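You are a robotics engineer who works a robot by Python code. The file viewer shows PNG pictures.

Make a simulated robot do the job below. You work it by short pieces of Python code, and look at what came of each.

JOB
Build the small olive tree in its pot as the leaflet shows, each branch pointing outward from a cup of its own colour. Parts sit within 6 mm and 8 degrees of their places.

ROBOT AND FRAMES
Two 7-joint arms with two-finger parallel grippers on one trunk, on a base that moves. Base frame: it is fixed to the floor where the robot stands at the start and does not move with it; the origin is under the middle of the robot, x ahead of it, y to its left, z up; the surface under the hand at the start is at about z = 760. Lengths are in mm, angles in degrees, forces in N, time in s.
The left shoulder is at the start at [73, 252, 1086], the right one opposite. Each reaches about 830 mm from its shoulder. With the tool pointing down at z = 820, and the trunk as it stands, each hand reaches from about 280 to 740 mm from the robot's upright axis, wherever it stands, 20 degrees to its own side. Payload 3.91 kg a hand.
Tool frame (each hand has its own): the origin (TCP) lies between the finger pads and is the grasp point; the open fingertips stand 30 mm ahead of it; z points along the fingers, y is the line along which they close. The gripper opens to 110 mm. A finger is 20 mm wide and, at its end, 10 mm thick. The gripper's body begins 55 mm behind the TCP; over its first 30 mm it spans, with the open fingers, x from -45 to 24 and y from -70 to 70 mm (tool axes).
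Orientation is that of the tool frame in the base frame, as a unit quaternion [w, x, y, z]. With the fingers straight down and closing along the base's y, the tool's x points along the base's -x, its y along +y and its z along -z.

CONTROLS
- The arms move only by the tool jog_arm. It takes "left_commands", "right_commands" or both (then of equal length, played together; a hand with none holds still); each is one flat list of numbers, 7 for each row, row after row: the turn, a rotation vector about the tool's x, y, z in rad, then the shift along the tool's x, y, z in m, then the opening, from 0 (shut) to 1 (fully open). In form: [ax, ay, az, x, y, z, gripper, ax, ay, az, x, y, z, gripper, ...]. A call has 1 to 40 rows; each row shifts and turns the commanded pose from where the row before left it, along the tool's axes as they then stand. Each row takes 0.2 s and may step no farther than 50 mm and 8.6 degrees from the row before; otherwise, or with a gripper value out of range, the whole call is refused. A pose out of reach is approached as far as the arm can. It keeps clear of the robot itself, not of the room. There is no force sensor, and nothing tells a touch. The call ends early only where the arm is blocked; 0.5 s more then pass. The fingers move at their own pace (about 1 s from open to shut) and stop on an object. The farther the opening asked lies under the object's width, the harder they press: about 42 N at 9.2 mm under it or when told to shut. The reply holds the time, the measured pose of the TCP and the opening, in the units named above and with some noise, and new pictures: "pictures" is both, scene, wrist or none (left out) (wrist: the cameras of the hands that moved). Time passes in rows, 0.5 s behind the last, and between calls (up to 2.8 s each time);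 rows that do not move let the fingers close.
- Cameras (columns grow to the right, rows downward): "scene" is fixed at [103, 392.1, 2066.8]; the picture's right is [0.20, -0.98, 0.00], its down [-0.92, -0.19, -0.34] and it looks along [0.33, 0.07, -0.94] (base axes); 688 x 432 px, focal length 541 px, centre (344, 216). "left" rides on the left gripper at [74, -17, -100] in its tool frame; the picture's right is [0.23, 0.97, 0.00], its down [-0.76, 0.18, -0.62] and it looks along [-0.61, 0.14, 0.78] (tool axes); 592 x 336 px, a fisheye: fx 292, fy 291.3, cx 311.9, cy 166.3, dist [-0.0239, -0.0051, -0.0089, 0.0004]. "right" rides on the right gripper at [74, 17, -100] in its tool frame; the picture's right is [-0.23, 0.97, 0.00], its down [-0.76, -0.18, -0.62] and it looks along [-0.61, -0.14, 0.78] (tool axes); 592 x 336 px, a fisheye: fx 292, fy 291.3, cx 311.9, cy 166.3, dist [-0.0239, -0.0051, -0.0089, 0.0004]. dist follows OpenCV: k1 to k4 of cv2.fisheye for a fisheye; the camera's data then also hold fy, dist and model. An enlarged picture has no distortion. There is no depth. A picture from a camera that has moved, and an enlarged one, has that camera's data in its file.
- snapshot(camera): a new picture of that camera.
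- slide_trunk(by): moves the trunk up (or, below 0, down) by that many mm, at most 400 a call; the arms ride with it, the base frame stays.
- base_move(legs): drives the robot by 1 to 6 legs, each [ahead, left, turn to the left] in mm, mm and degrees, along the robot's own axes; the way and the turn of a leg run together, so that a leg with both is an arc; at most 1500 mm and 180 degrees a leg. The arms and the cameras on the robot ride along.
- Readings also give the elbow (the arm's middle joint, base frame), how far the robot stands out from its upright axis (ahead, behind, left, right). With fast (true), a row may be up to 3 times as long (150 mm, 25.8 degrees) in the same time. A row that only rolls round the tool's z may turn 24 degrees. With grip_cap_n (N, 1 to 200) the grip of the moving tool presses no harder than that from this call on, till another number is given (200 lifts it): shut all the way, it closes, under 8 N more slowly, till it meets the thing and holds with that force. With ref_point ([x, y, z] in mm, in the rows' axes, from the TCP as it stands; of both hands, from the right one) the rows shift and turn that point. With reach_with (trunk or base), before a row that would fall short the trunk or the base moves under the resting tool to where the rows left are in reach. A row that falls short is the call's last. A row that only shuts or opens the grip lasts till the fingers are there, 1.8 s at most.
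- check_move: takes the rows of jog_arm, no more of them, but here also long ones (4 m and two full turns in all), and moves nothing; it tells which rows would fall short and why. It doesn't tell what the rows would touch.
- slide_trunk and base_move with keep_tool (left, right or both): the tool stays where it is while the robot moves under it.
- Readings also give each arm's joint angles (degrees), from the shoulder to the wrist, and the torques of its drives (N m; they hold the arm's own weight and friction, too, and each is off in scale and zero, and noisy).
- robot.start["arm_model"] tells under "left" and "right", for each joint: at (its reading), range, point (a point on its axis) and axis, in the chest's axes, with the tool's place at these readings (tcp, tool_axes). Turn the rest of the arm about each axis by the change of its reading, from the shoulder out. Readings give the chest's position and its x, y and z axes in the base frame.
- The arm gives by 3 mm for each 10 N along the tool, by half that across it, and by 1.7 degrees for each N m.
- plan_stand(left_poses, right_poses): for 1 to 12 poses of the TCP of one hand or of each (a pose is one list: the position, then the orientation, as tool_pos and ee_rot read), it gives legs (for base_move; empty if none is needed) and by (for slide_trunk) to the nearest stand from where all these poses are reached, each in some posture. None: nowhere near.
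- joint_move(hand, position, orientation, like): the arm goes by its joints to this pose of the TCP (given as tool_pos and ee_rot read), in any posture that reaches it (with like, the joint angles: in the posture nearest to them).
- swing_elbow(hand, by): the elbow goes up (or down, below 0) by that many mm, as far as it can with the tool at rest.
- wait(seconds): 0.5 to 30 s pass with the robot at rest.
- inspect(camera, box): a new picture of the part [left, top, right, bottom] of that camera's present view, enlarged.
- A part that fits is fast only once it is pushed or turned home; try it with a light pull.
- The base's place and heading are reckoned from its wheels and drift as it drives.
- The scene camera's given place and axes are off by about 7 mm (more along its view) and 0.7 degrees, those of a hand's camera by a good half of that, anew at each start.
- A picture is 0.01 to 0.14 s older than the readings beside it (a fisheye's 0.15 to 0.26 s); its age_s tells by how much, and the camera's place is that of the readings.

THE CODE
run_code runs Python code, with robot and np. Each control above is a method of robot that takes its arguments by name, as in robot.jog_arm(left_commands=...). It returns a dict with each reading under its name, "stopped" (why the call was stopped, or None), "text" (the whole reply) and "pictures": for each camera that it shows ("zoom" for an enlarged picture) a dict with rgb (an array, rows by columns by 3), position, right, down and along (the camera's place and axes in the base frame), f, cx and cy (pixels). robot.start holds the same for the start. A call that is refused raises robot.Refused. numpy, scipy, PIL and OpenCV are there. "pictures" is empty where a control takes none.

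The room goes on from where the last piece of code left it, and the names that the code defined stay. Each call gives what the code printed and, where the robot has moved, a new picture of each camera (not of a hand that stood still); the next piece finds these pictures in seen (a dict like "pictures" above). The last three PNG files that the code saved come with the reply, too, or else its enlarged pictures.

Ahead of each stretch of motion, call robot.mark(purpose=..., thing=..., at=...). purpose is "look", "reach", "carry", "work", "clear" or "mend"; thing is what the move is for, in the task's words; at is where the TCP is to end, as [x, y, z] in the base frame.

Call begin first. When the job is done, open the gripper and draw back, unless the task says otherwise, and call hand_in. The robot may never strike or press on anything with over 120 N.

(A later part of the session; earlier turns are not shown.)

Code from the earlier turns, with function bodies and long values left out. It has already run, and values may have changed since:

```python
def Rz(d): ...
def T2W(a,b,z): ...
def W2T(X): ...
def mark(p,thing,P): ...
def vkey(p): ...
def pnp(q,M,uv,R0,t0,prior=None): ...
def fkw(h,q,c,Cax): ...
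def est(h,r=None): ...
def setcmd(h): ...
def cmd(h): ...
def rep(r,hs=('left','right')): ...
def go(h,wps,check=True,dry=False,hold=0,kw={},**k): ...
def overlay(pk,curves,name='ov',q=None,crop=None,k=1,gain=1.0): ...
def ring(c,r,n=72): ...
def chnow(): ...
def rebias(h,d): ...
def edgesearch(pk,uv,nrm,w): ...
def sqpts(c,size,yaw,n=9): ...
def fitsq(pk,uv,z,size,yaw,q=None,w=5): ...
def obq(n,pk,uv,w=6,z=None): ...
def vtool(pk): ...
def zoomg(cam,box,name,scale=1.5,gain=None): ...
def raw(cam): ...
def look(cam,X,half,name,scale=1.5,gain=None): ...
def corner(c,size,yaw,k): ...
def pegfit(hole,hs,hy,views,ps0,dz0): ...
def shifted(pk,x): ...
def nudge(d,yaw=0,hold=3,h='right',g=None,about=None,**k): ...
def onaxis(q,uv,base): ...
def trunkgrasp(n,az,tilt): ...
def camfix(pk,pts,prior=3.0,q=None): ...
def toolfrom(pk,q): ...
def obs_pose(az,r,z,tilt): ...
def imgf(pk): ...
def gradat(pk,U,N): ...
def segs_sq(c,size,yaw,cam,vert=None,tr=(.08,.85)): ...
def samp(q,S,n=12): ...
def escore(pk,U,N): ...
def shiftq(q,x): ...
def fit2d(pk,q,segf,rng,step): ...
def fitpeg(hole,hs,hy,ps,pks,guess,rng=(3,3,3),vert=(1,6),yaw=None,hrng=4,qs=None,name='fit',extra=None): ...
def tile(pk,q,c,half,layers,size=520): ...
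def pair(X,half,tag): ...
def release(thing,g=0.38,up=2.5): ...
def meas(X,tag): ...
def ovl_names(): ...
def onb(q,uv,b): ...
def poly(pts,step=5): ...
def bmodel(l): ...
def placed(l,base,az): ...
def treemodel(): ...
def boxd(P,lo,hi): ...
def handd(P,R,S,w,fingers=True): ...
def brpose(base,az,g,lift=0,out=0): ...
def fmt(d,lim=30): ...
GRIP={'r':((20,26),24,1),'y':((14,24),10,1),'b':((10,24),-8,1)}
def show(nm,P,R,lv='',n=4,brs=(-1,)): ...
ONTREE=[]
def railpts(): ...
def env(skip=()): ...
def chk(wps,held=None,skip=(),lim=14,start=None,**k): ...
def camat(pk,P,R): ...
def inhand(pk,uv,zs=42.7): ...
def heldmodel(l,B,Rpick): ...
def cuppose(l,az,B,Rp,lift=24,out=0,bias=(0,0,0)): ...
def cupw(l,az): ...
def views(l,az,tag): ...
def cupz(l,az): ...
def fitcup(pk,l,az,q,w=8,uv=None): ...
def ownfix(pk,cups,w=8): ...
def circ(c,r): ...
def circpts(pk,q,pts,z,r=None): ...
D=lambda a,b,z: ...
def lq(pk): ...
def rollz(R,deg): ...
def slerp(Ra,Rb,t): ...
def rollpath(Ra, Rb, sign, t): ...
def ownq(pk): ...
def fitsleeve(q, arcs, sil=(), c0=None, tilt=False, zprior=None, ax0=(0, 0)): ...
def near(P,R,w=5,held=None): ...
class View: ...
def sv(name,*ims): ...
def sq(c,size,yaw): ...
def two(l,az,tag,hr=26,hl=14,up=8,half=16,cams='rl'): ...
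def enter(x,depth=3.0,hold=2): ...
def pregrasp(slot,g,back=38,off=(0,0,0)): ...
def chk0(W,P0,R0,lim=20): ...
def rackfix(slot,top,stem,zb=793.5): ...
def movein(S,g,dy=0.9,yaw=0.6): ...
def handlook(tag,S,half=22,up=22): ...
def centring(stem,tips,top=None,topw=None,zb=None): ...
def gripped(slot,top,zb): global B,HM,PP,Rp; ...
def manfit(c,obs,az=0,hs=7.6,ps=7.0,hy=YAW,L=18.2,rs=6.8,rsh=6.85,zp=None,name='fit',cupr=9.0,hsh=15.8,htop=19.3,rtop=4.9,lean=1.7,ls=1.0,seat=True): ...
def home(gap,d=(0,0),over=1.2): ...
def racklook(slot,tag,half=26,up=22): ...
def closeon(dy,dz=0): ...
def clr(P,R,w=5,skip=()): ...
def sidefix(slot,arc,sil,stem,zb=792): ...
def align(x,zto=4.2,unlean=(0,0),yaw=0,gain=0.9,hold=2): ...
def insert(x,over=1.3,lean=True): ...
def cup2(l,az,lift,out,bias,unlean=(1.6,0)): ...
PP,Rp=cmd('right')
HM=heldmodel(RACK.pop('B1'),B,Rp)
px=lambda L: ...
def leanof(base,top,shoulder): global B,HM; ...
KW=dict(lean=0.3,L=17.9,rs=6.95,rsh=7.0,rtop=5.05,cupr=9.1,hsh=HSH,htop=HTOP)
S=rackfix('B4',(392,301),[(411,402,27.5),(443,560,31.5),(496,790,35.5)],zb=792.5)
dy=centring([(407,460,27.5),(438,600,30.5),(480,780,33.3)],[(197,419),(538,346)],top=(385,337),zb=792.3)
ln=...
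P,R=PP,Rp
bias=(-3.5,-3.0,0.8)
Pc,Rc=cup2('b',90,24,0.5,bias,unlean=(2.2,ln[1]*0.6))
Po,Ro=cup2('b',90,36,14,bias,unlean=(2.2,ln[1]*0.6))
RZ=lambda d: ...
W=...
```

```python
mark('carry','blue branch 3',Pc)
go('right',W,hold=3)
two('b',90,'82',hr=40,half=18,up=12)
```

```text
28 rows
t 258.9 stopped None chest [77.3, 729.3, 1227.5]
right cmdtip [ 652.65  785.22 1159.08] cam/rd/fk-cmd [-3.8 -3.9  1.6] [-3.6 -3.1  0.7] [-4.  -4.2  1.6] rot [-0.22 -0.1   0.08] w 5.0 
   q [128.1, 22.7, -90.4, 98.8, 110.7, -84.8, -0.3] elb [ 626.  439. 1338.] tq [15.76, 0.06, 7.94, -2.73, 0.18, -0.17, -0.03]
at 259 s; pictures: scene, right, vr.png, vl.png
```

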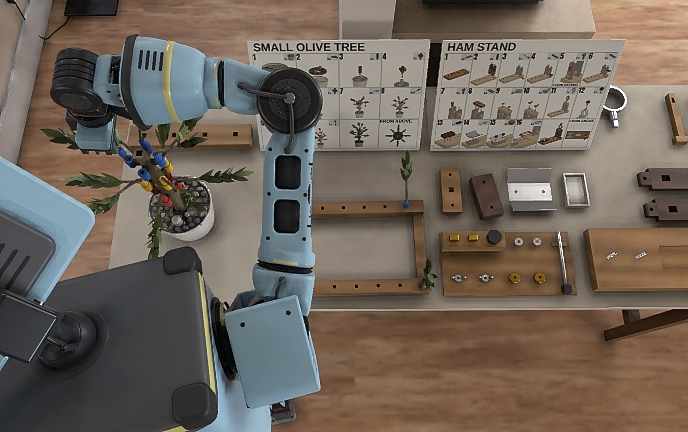

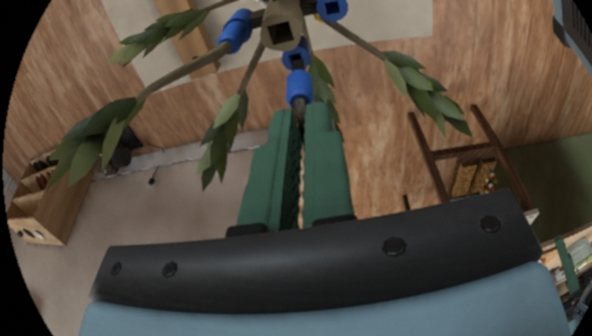

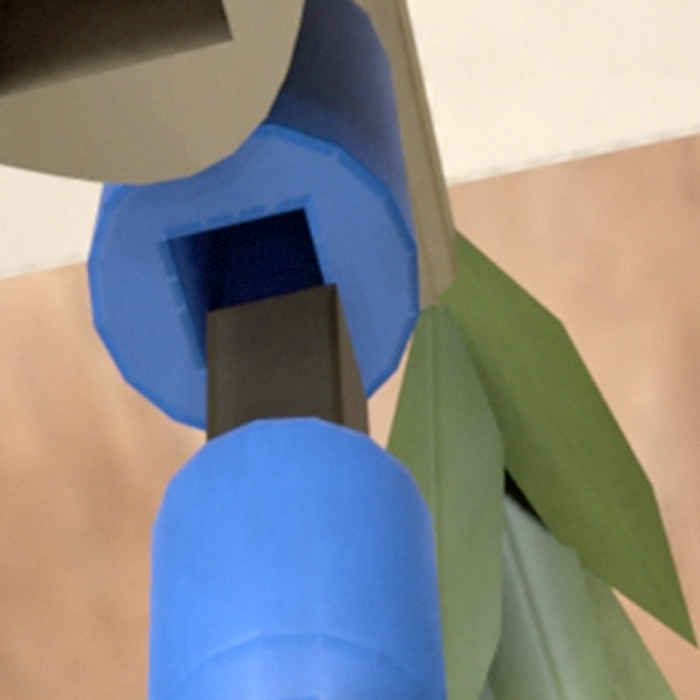

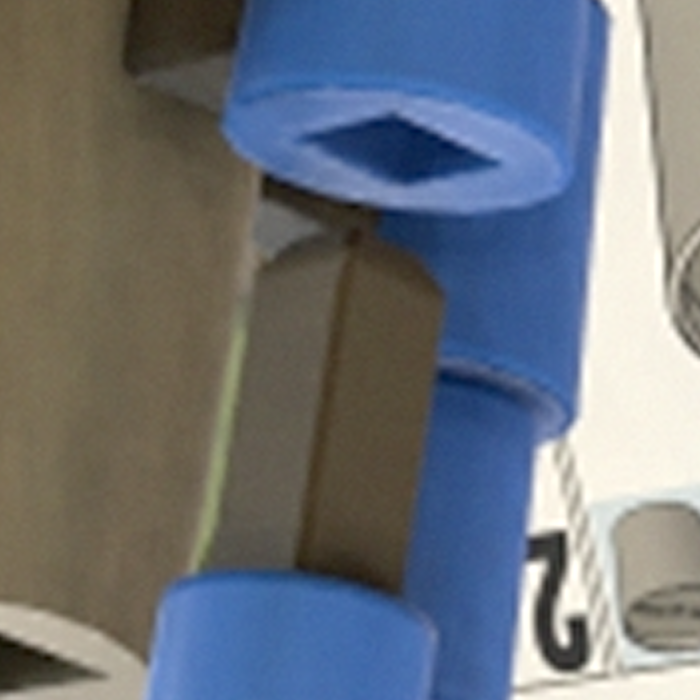

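```python
c=cupw('b',90)
obs={'r':dict(hole=[(166,240),(305,208)],hedge=[(203,362)],cup=[(87,268),(105,205),(280,125),(340,148),(390,195),(417,258),(418,318),(393,375),(125,385),(95,325)],sil=[(207,340),(206,430),(358,360),(369,428)],tip=[(208,312),(337,284)],arc=[(153,525),(170,482),(207,442),(255,420),(310,417),(365,434),(408,468),(432,516)]),
 'l':dict(hole=[(300,139),(396,110),(503,164),(406,187)],sil=[(252,300),(208,560),(440,320),(402,585)],ridge=[(345,290),(301,560)],tip=[(256,275),(348,255),(445,297)],arc=[(163,590),(195,575),(255,569),(320,575),(385,592),(430,620)])}
x=manfit(c,obs,az=90,**KW)
```

```text
chamfer top - hole (a,b,z) [-1.92 -0.28  8.14] sd [0.08 0.14 0.18] lean a,b [-0.8  0.7] yaw -0.2 L 17.9 r top/base/sh/cup [5.05 6.89 7.   9.07] cost 11.3 gap to seat 26.1
  r camera off [-5.5 -1.2 -1.1]
  l camera off [-1.  -0.5 -0.7]
at 259 s; pictures: fit.png
```

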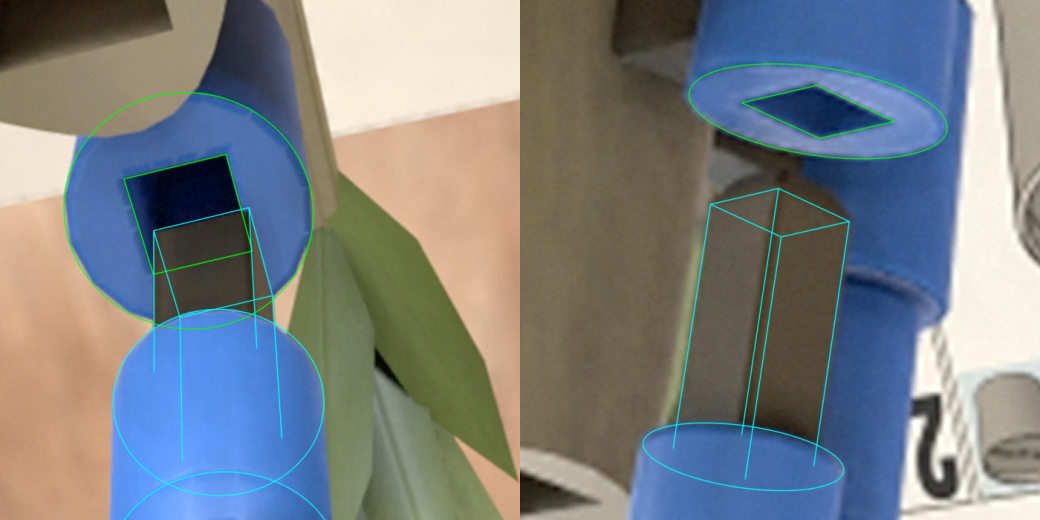

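```python
x2=x.copy(); x2[0]=-2.0; x2[1]=0.3
align(x2,zto=4.4,gain=1.0)
two('b',90,'83',hr=40,half=18,up=12)
```

```text
3 rows
t 259.8 stopped None chest [77.3, 731.4, 1225.0]
right cmdtip [ 654.65  784.92 1155.35] cam/rd/fk-cmd [-3.1 -2.3  2. ] [-3.5 -2.2  1.9] [-3.3 -1.9  1.6] rot [-0.24 -0.18  0.09] w 5.0 
   q [128.9, 22.7, -91.5, 98.5, 111.2, -84.0, -0.9] elb [ 624.  441. 1341.] tq [15.25, 0.39, 8.35, -2.15, 0.17, -0.13, -0.04]
at 260 s; pictures: scene, vr.png, vl.png
```

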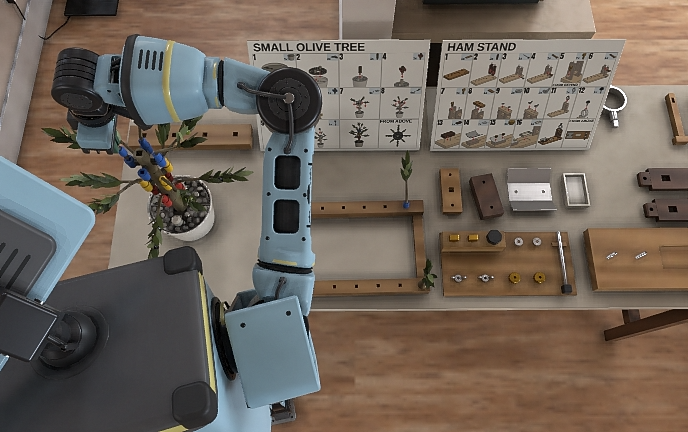

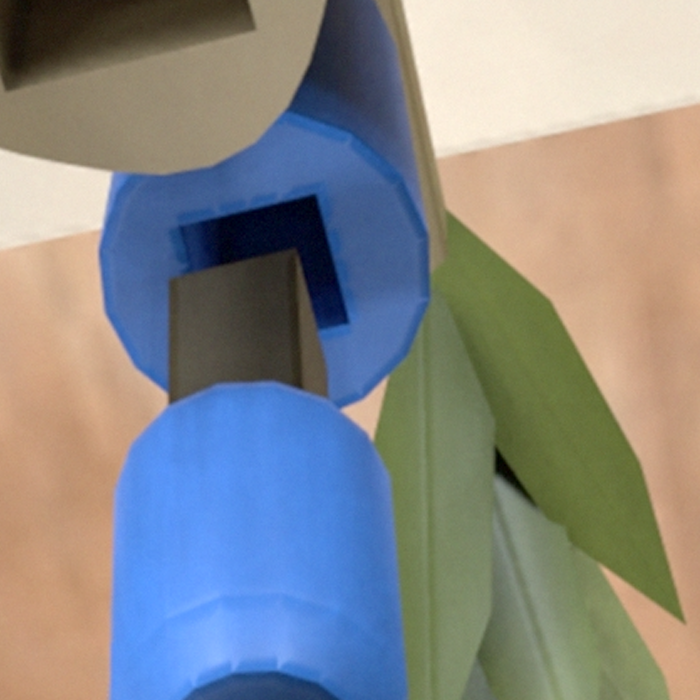

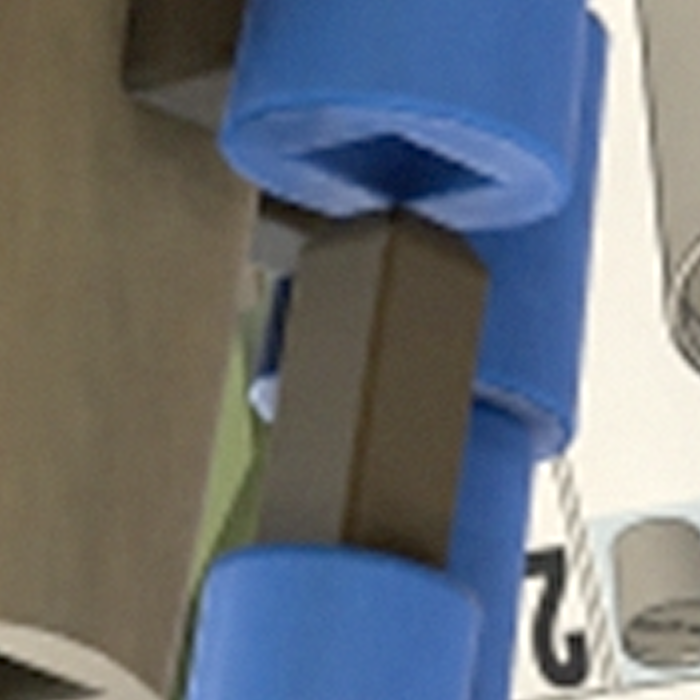

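```python
obs={'r':dict(hole=[(178,227),(317,195),(349,324)],cup=[(98,255),(116,192),(292,112),(352,135),(402,182),(428,245),(429,305),(404,362),(136,372),(106,312)],sil=[(169,305),(168,395),(318,328),(329,392)],tip=[(170,279),(297,250)],arc=[(115,487),(132,445),(169,405),(216,383),(271,380),(325,397),(368,431),(391,478)]),
 'l':dict(hole=[(296,157),(392,129),(499,182)],sil=[(296,280),(256,535),(484,295),(446,560)],ridge=[(387,265),(343,535)],tip=[(301,255),(391,234),(489,275)],arc=[(206,567),(238,552),(298,545),(363,551),(428,568),(472,596)])}
x=manfit(c,obs,az=90,**KW)
```

```text
chamfer top - hole (a,b,z) [ 0.88 -0.25  4.94] sd [0.08 0.13 0.19] lean a,b [-0.8  0.4] yaw 0.2 L 17.9 r top/base/sh/cup [5.05 6.94 7.   9.08] cost 9.8 gap to seat 22.9
  r camera off [-4.6 -0.9 -0.9]
  l camera off [-1.2 -0.3 -1.6]
at 260 s; pictures: fit.png
```

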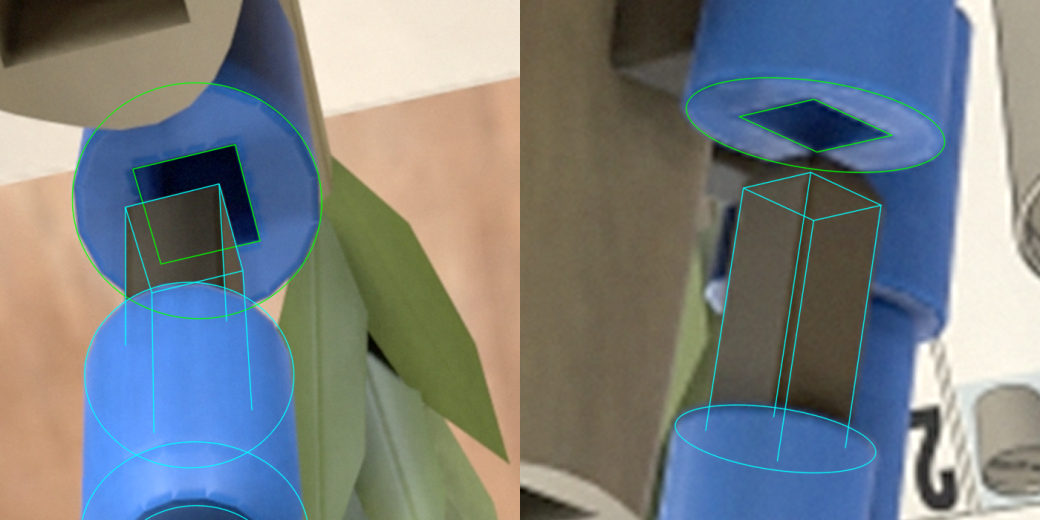

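```python
x2=x.copy(); x2[0]=0.7; x2[1]=-0.15
enter(x2,depth=2.5)
two('b',90,'84',half=20,up=6,cams='l')
```

```text
4 rows
t 260.6 stopped None chest [77.4, 731.4, 1225.0]
right cmdtip [ 653.95  785.07 1147.9 ] cam/rd/fk-cmd [-2.8 -2.6  0.5] [-3.2 -2.1  1.1] [-3.1 -2.1  0.6] rot [-0.23 -0.08  0.07] w 5.0 
   q [128.2, 22.9, -91.9, 99.4, 110.3, -83.2, -0.4] elb [ 626.  437. 1338.] tq [15.4, 0.7, 7.72, -2.29, 0.23, -0.08, 0.03]
at 261 s; pictures: scene, right, vl.png
```

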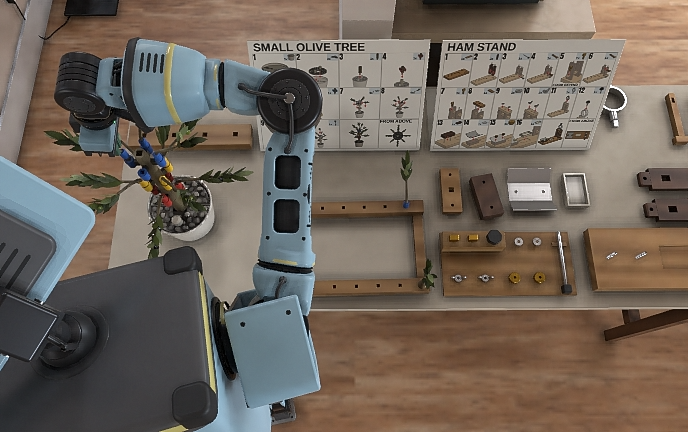

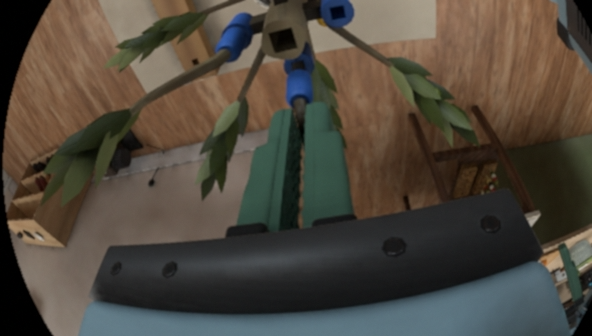

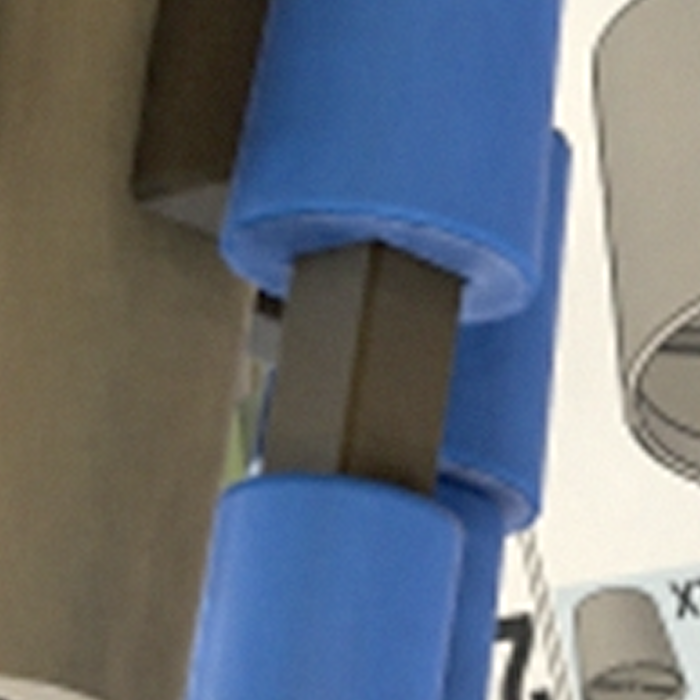

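```python
home(15.0,(0.1,-0.1),1.2)
two('b',90,'85',half=22,up=4,cams='l')
```

```text
4 rows
t 261.5 stopped None chest [77.1, 731.3, 1225.1]
right cmdtip [ 654.05  784.97 1131.7 ] cam/rd/fk-cmd [-4.3  0.3  2.5] [-2.3 -1.3  2.9] [-3.8 -0.5  1.1] rot [-0.19 -0.12  0.15] w 5.0 
   q [126.7, 22.9, -92.6, 100.4, 108.7, -81.9, 0.2] elb [ 632.  441. 1330.] tq [14.0, 0.1, 7.19, -2.37, 0.16, -0.21, -0.15]
at 262 s; pictures: scene, right, vl.png
```

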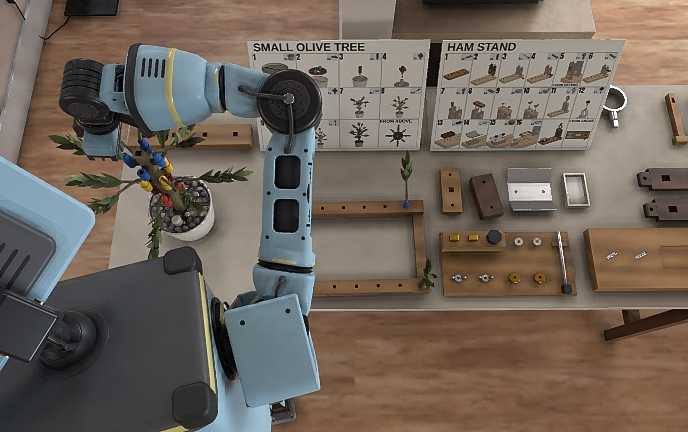

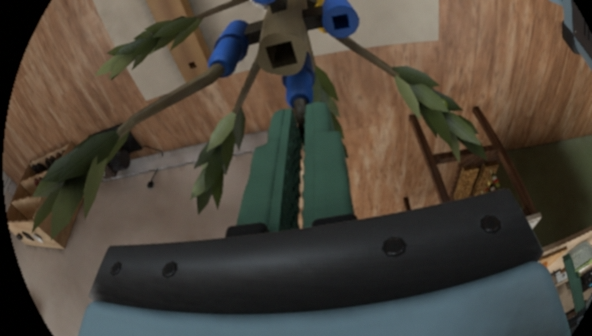

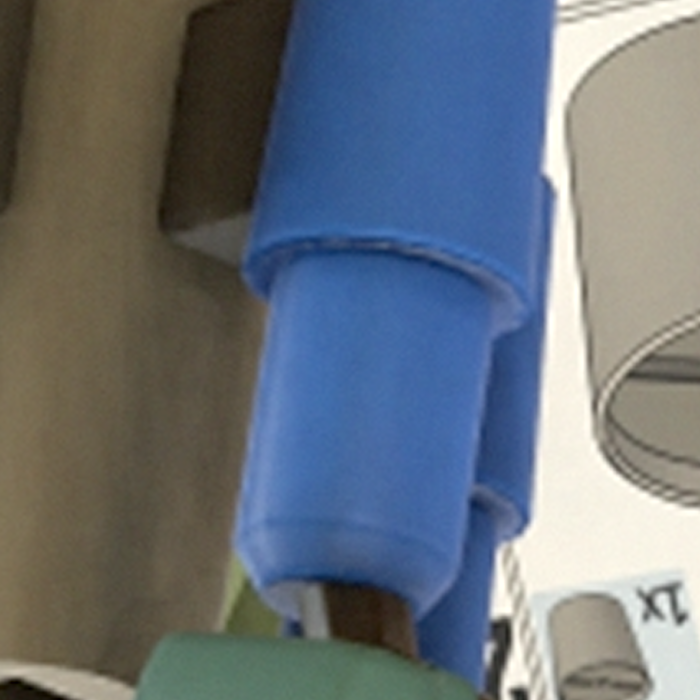

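```python
ONTREE.append(('b',90))
P0,R0=cmd('right')
biasF=np.array([-2.0,-2.6,2.0])
Pa,Rg=pregrasp('B6',GRIP['b'],off=(1.5,1.8,0))
W=[(P0-24*R0[:,2],R0,0.17,10),
   (P0-60*R0[:,2]+D(-20,-15,10),R0,0.17,30),
   (T2W(590,620,1250),slerp(R0,Rg,0.2),0.2,50),
   (T2W(640,330,1130),slerp(R0,Rg,0.8),0.2,90),
   (Pa-90*Rg[:,2],Rg,0.2,70),
   (Pa,Rg,0.2)]
chk0(W,P0,R0,28)
go('right',W,dry=True)
```

```text
24 rows; near: 0[bodyL:21 fing:0 fingL:26] 1[fing:10] 4[fingL:27] 5[fingL:14] 6[fingL:16] 7[fingL:19] 23[fing:24]
24 rows; CHECK: every row is in reach
at 262 s; pictures: scene
```

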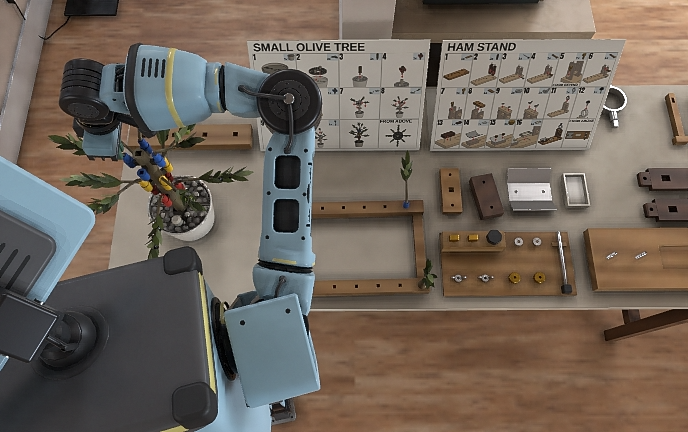

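```python
W[2]=(T2W(588,630,1265),slerp(R0,Rg,0.2),0.2,50)
release('blue branch 3',0.15,1.2)
mark('reach','blue branch 4',Pa)
go('right',W,hold=2)
racklook('B6','86',half=28,up=16)
```

```text
None 16.3
26 rows
t 267.5 stopped None chest [76.4, 730.4, 1225.8]
right cmdtip [675.4  205.95 852.14] cam/rd/fk-cmd [ 1.2 -2.8  1.7] [-0.6 -2.6  1.6] [-0.1 -2.8  1.1] rot [-0.28  0.19  0.3 ] w 21.2 
   q [119.7, 99.3, -127.6, 102.8, 78.8, -59.8, 20.7] elb [ 371.  135. 1196.] tq [4.33, -2.96, 8.08, 1.04, 0.11, -0.16, 0.0]
at 268 s; pictures: scene, right, vr.png
```

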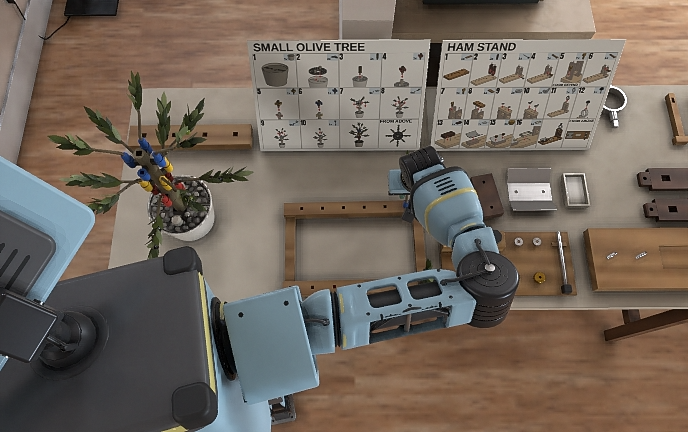

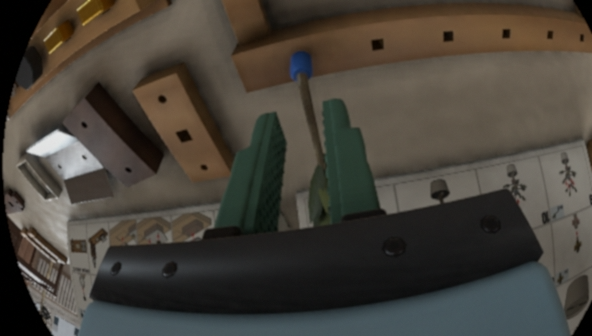

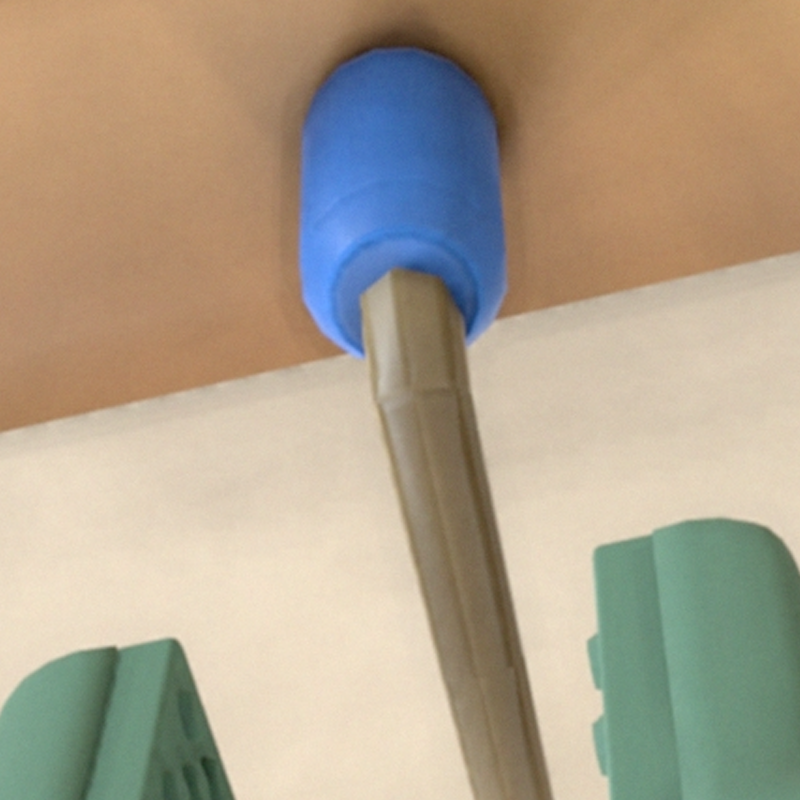

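```python
S=rackfix('B6',(405,296),[(424,397,27.5),(458,560,31.5),(511,790,35.5)],zb=792.8)
movein(S+[0,0,0.5],GRIP['b'],dy=-1.0)
handlook('87',S,half=24,up=15)
```

```text
sleeve [ 3.32  4.5  -1.2 ]
 stem [ 2.9  0.5 27.5]
 stem [13.   0.3 31.5]
 stem [30.   0.1 35.5]
5 rows
t 269.1 stopped None chest [76.6, 730.5, 1225.8]
right cmdtip [680.49 207.01 815.81] cam/rd/fk-cmd [-1.2 -3.6  3. ] [-2.  -3.1  3.6] [-1.9 -3.3  2.8] rot [-0.34  0.36  0.27] w 15.9 
   q [116.1, 94.8, -131.9, 99.2, 79.6, -51.4, 22.2] elb [ 396.  140. 1198.] tq [4.21, -3.92, 7.68, 0.02, 0.12, -0.18, -0.06]
at 269 s; pictures: scene, right, vr.png
```

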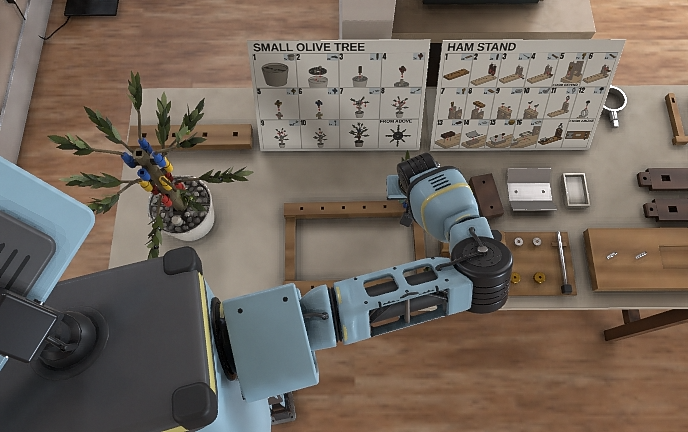

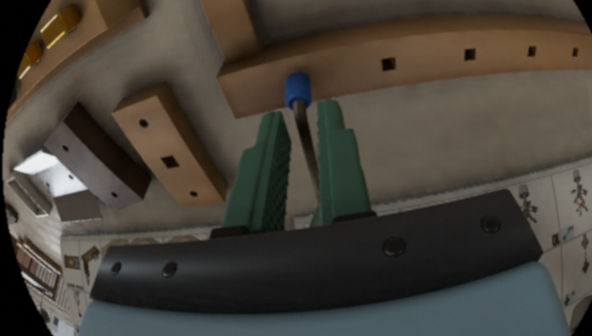

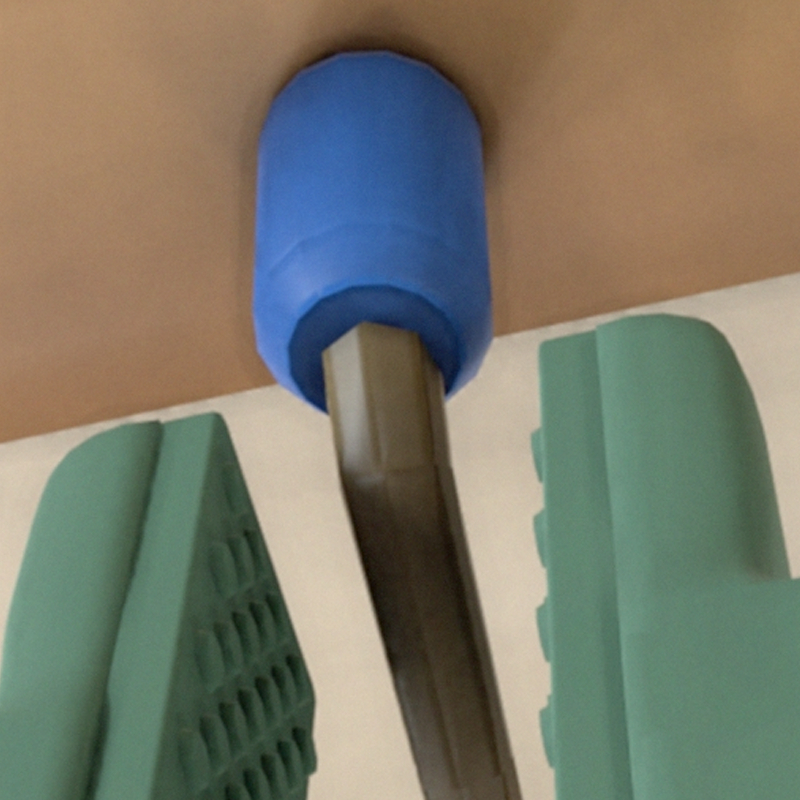

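```python
dy=centring([(397,477,27.5),(425,600,30.5),(467,780,33.3)],[(219,412),(540,343)],top=(375,355),zb=791.5)
closeon(dy-0.3,dz=0)
handlook('88',S,half=24,up=13)
```

```text
tips [[  8.7 -11.5  30. ]
 [  8.7   7.2  30. ]] centre -2.16
 stem [ 4.4 -2.1 26.2]
 stem [-2.6 -2.2 24.1]
 stem [-14.7  -2.6  23. ]
B [10.93 -2.59 53.02]
stem - centre -0.13
t 269.9 stopped None chest [76.4, 730.5, 1225.8]
right cmdtip [680.5  206.58 815.81] cam/rd/fk-cmd [-1.4 -2.9  2.8] [-2.1 -3.5  4.1] [-2.5 -3.2  2.8] rot [-0.33  0.29  0.27] w 4.7 
   q [116.1, 94.8, -131.9, 99.1, 79.8, -51.5, 22.0] elb [ 393.  139. 1199.] tq [3.9, -3.11, 7.47, -0.22, 0.13, -0.14, 0.04]
at 270 s; pictures: scene, right, vr.png
```

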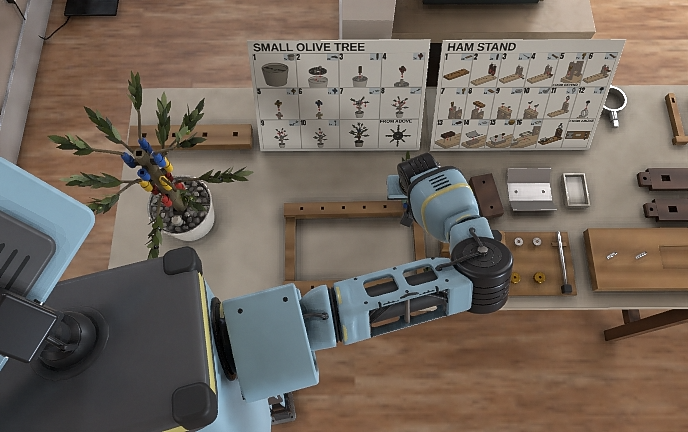

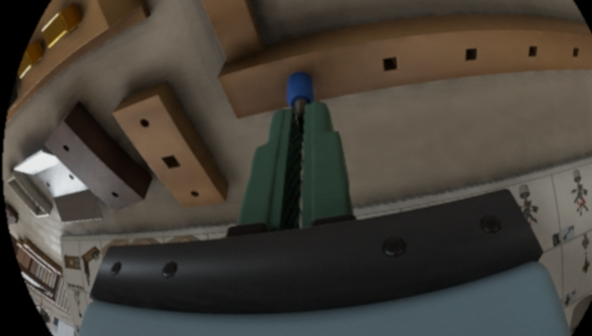

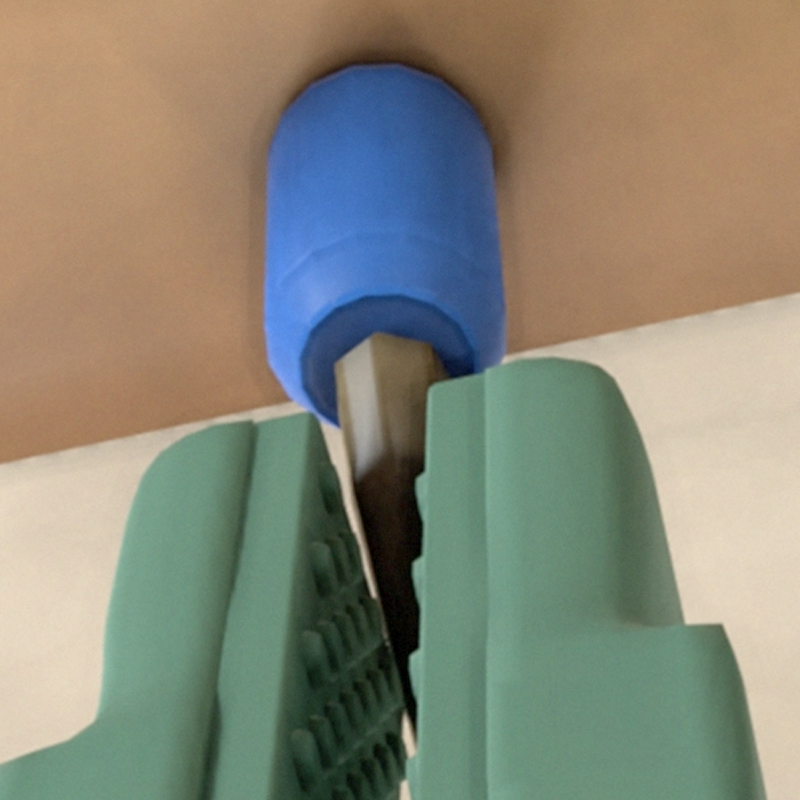

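```python
gripped('B6',(388,366),791.3)
ln=leanof([(268,150),(282,112),(313,82),(352,65),(398,63),(438,74),(473,100),(494,138)],[(338,424),(311,400),(300,368),(310,334),(342,305),(377,294),(406,295),(438,305),(463,328),(474,360)],[(290,395),(268,350),(265,315),(287,272),(320,245),(360,232),(403,231),(448,245),(484,273),(506,316),(503,356)])
P,R=PP,Rp
bias=(-3.8,-3.0,1.8)
Pc,Rc=cup2('b',180,24,0.5,bias,unlean=(2.4,ln[1]*0.7))
Po,Ro=cup2('b',180,38,14,bias,unlean=(2.4,ln[1]*0.7))
print(W2T(Pc),W2T(Po))
RZ=lambda d: Rz(d)@Rp
W=[(P+[0,0,34],R,0,12),(P+D(-15,25,200),RZ(25),0,90),(T2W(610,420,1200),RZ(95),0,90),(T2W(590,600,1250),RZ(155),0,70),(Po+D(-8,-25,14),Rc,0,25),(Pc+D(-2,0,6),Rc,0,5),(Pc,Rc,0)]
chk(W,held=HM,lim=30)
```

```text
B [11.18 -1.36 53.18]
B [12.07 -1.4  55.08] lean out/ccw [1.8 0. ] rms 0.1
[ 623.89  744.14 1188.72] [ 610.39  743.8  1202.72]
30 rows; near: 0[fing:26 held:-7] 1[held:-2] 2[held:21] 27[held:15] 28[held:7] 29[fing:28 held:1]
every row is in reach
at 270 s; pictures: scene
```

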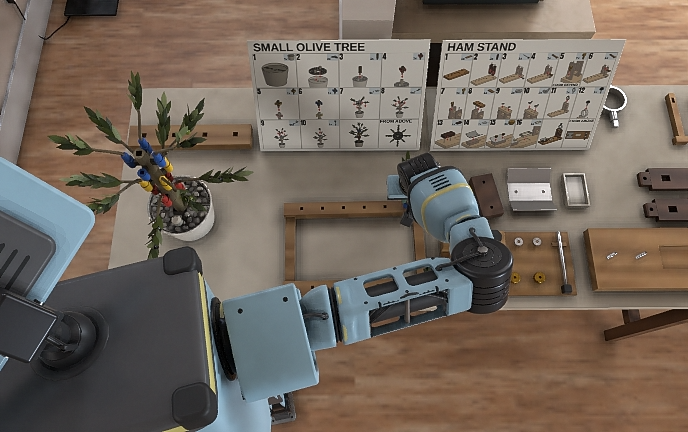

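```python
mark('carry','blue branch 4',Pc)
go('right',W,hold=3)
two('b',180,'89',hr=40,half=18,up=12)
```

```text
33 rows
t 276.6 stopped None chest [76.5, 730.5, 1226.0]
right cmdtip [ 618.48  744.   1159.21] cam/rd/fk-cmd [-2.7 -0.3  2.3] [-2.9 -0.9  1.8] [-3.7 -0.7  1.1] rot [-0.14 -0.02  0.12] w 4.7 
   q [123.6, 22.3, -85.1, 97.1, 118.3, -99.2, -88.7] elb [ 634.  443. 1320.] tq [15.91, 0.7, 8.21, -1.61, 0.44, -0.35, -0.02]
at 277 s; pictures: scene, right, vr.png, vl.png
```

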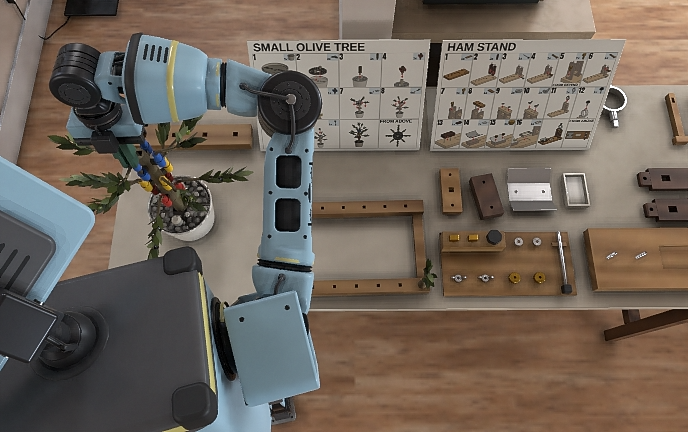

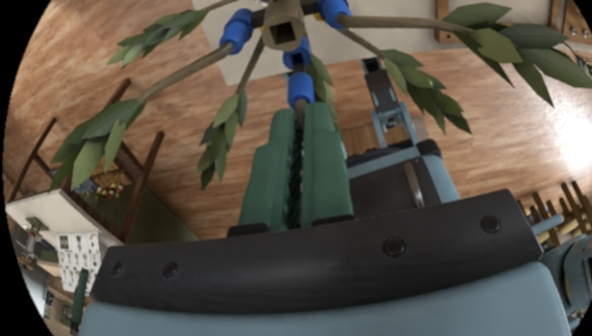

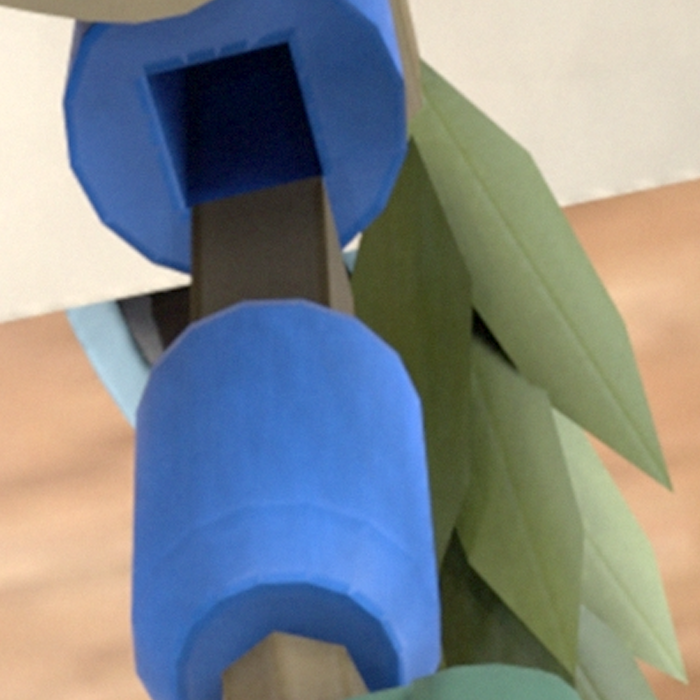

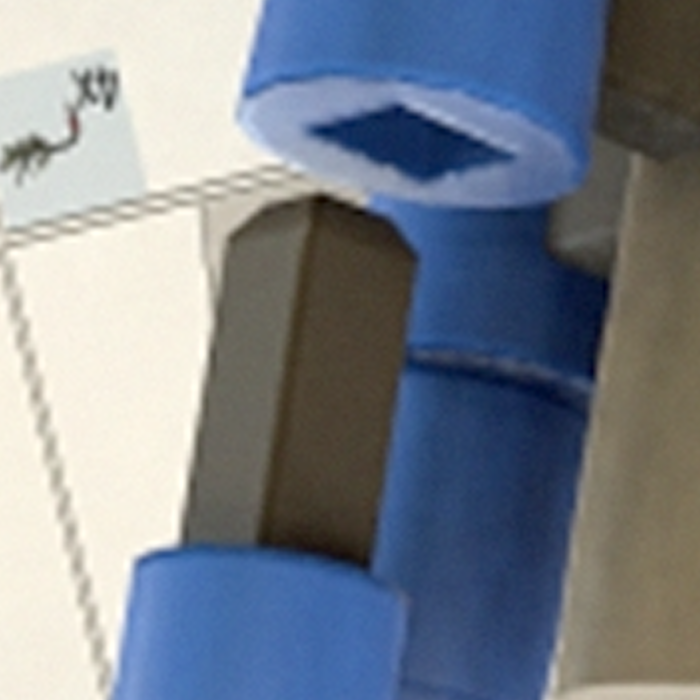

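```python
c=cupw('b',180)
obs={'r':dict(hole=[(146,76),(289,42),(187,207)],cup=[(63,105),(80,40),(380,30),(406,92),(406,155),(380,215),(103,222),(72,162)],sil=[(191,235),(190,315),(343,250),(354,312)],tip=[(192,206),(323,176)],arc=[(137,408),(153,364),(191,325),(240,301),(295,298),(351,315),(396,350),(420,399)]),
 'l':dict(hole=[(304,132),(398,102),(517,155),(421,183)],sil=[(223,270),(181,535),(413,290),(371,560)],ridge=[(305,255),(260,535)],tip=[(228,241),(310,223),(418,261)],arc=[(137,560),(170,549),(230,545),(295,551),(360,568),(402,594)])}
x=manfit(c,obs,az=180,**KW)
```

```text
chamfer top - hole (a,b,z) [-3.3  -1.09  7.07] sd [0.16 0.1  0.19] lean a,b [ 1.5 -0.4] yaw 1.2 L 18.0 r top/base/sh/cup [5.05 6.97 7.   9.2 ] cost 15.4 gap to seat 25.1
  r camera off [-5.6 -4.5  2.7]
  l camera off [-0.9 -0.6 -0.3]
at 277 s; pictures: fit.png
```

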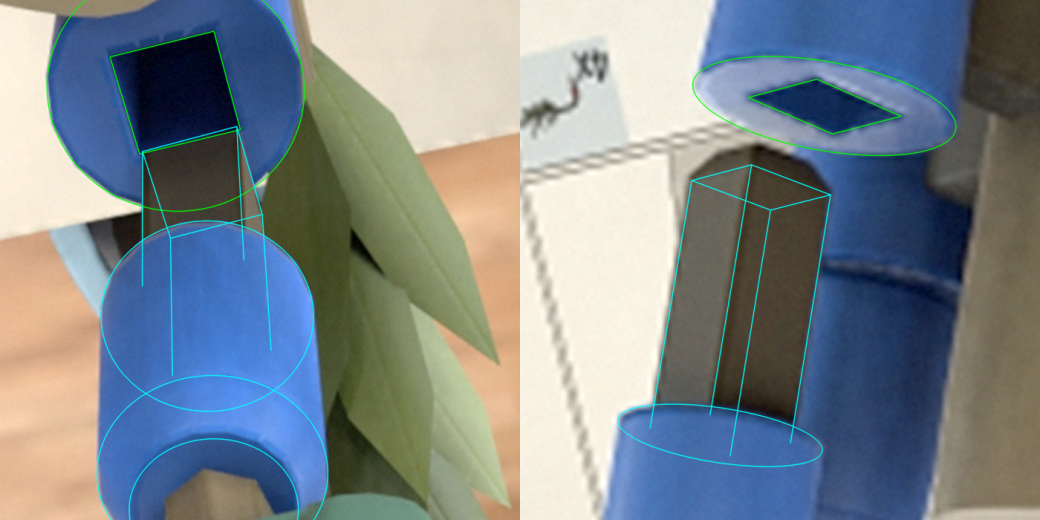

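```python
x2=x.copy(); x2[0]=-3.0; x2[1]=-0.9
align(x2,zto=4.4,gain=1.0,unlean=(0.8,0))
two('b',180,'90',hr=40,half=18,up=9)
```

```text
3 rows
t 277.3 stopped None chest [76.4, 730.3, 1226.1]
right cmdtip [ 620.85  744.9  1156.43] cam/rd/fk-cmd [-4.1 -2.5  1.9] [-3.5 -1.   2. ] [-3.8 -1.3  1.1] rot [-0.24  0.01  0.2 ] w 4.7 
   q [123.5, 22.3, -85.3, 97.4, 117.3, -98.9, -88.5] elb [ 631.  442. 1318.] tq [15.25, 0.76, 8.59, -1.79, 0.33, -0.3, -0.07]
at 277 s; pictures: scene, vr.png, vl.png
```

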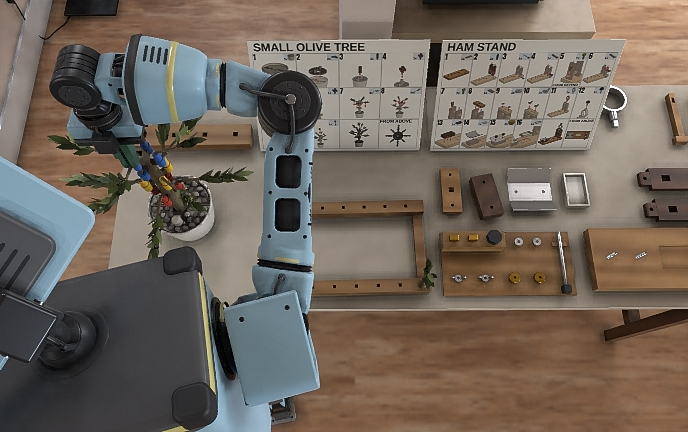

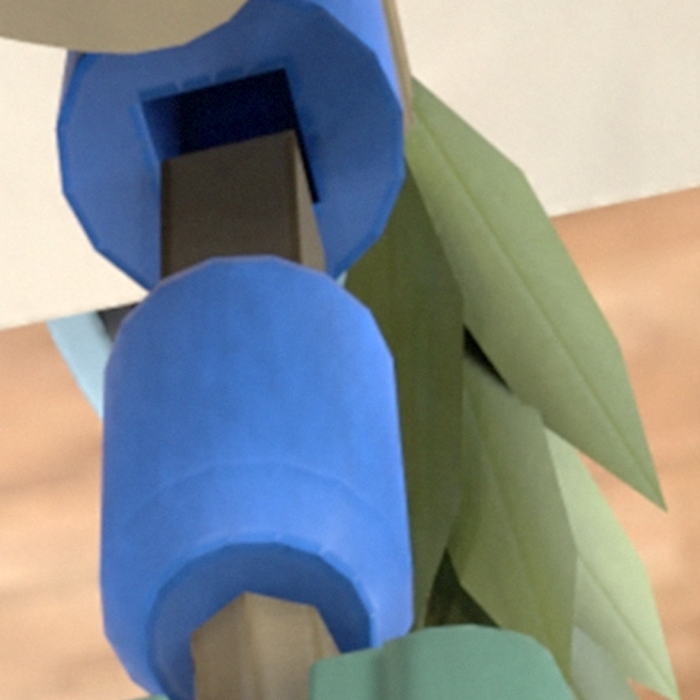

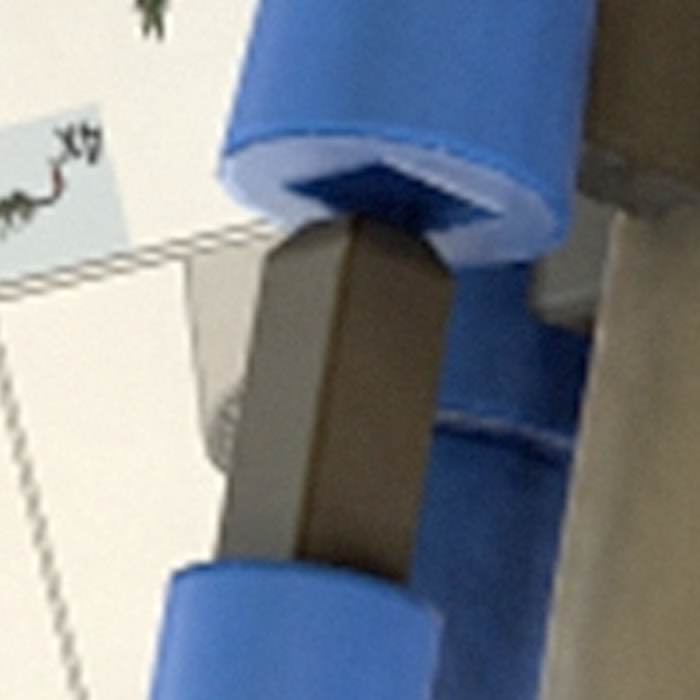

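```python
obs={'r':dict(hole=[(141,103),(284,69),(319,203)],cup=[(56,130),(74,68),(375,56),(402,118),(402,182),(376,241),(98,250),(65,190)],sil=[(161,190),(160,275),(314,205),(325,268)],tip=[(162,162),(294,131)],arc=[(107,366),(123,322),(161,283),(210,259),(266,255),(322,272),(367,307),(392,356)]),
 'l':dict(hole=[(285,188),(379,160),(500,213)],sil=[(260,290),(218,550),(449,308),(408,578)],ridge=[(343,275),(297,550)],tip=[(265,259),(348,241),(454,280)],arc=[(173,577),(207,565),(267,561),(332,567),(397,585),(438,611)])}
x=manfit(c,obs,az=180,**KW)
```

```text
chamfer top - hole (a,b,z) [-0.71 -0.44  4.14] sd [0.16 0.09 0.19] lean a,b [ 1.  -0.4] yaw 1.0 L 18.1 r top/base/sh/cup [5.05 6.94 7.   9.18] cost 15.9 gap to seat 22.2
  r camera off [-5.7 -4.8  2.8]
  l camera off [-0.6 -0.3 -0.5]
at 277 s; pictures: fit.png
```

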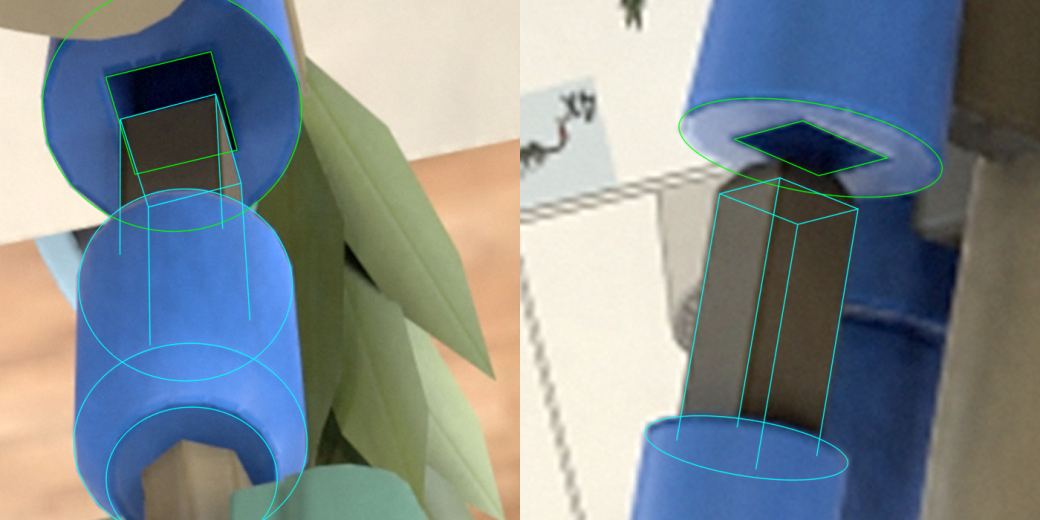

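```python
enter(x,depth=2.5)
two('b',180,'91',half=20,up=6,cams='l')
```

```text
4 rows
t 278.2 stopped None chest [76.4, 730.4, 1226.1]
right cmdtip [ 621.56  745.34 1149.78] cam/rd/fk-cmd [-4.2 -0.7  1.2] [-3.5 -0.6  1.3] [-4.1 -0.9  0. ] rot [ 0.01 -0.02  0.12] w 4.7 
   q [122.8, 22.3, -85.7, 97.8, 116.6, -98.3, -88.5] elb [ 637.  442. 1315.] tq [14.91, -0.48, 8.08, -2.17, 0.33, -0.19, -0.04]
at 278 s; pictures: scene, right, vl.png
```

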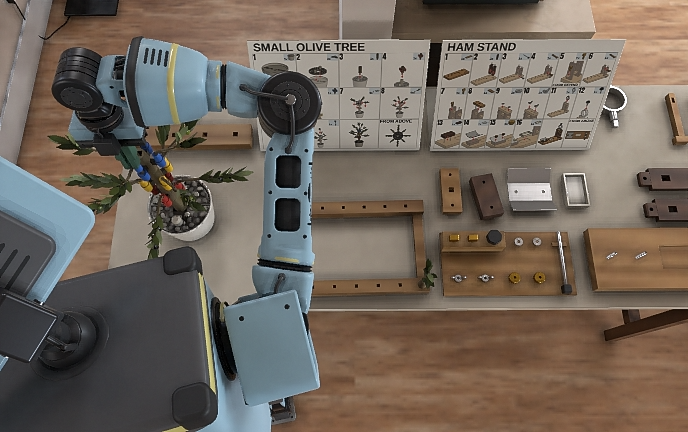

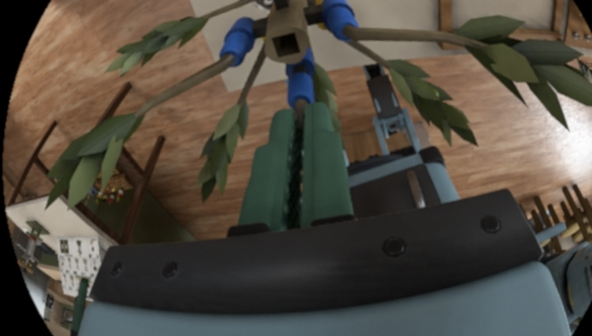

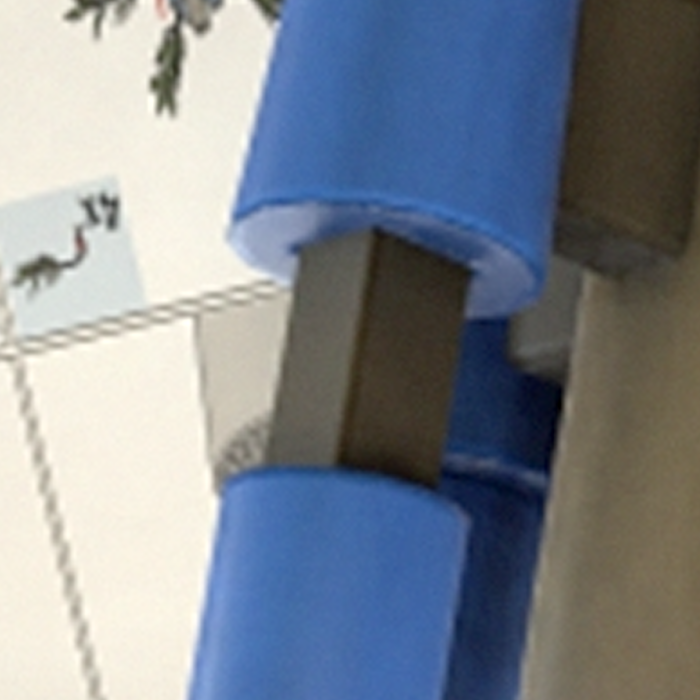

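```python
home(15.2,(-0.15,0.0),1.2)
two('b',180,'92',half=22,up=4,cams='l')
```

```text
4 rows
t 279.1 stopped None chest [76.2, 730.3, 1226.1]
right cmdtip [ 621.41  745.34 1133.38] cam/rd/fk-cmd [-4.2 -2.6  2.3] [-4.1 -1.2  3.2] [-4.4 -1.8  1.8] rot [-0.15 -0.14  0.12] w 4.7 
   q [121.3, 22.8, -86.2, 99.2, 115.1, -97.1, -88.2] elb [ 634.  444. 1307.] tq [15.43, 0.76, 7.21, -1.96, 0.28, -0.3, -0.03]
at 279 s; pictures: scene, right, vl.png
```

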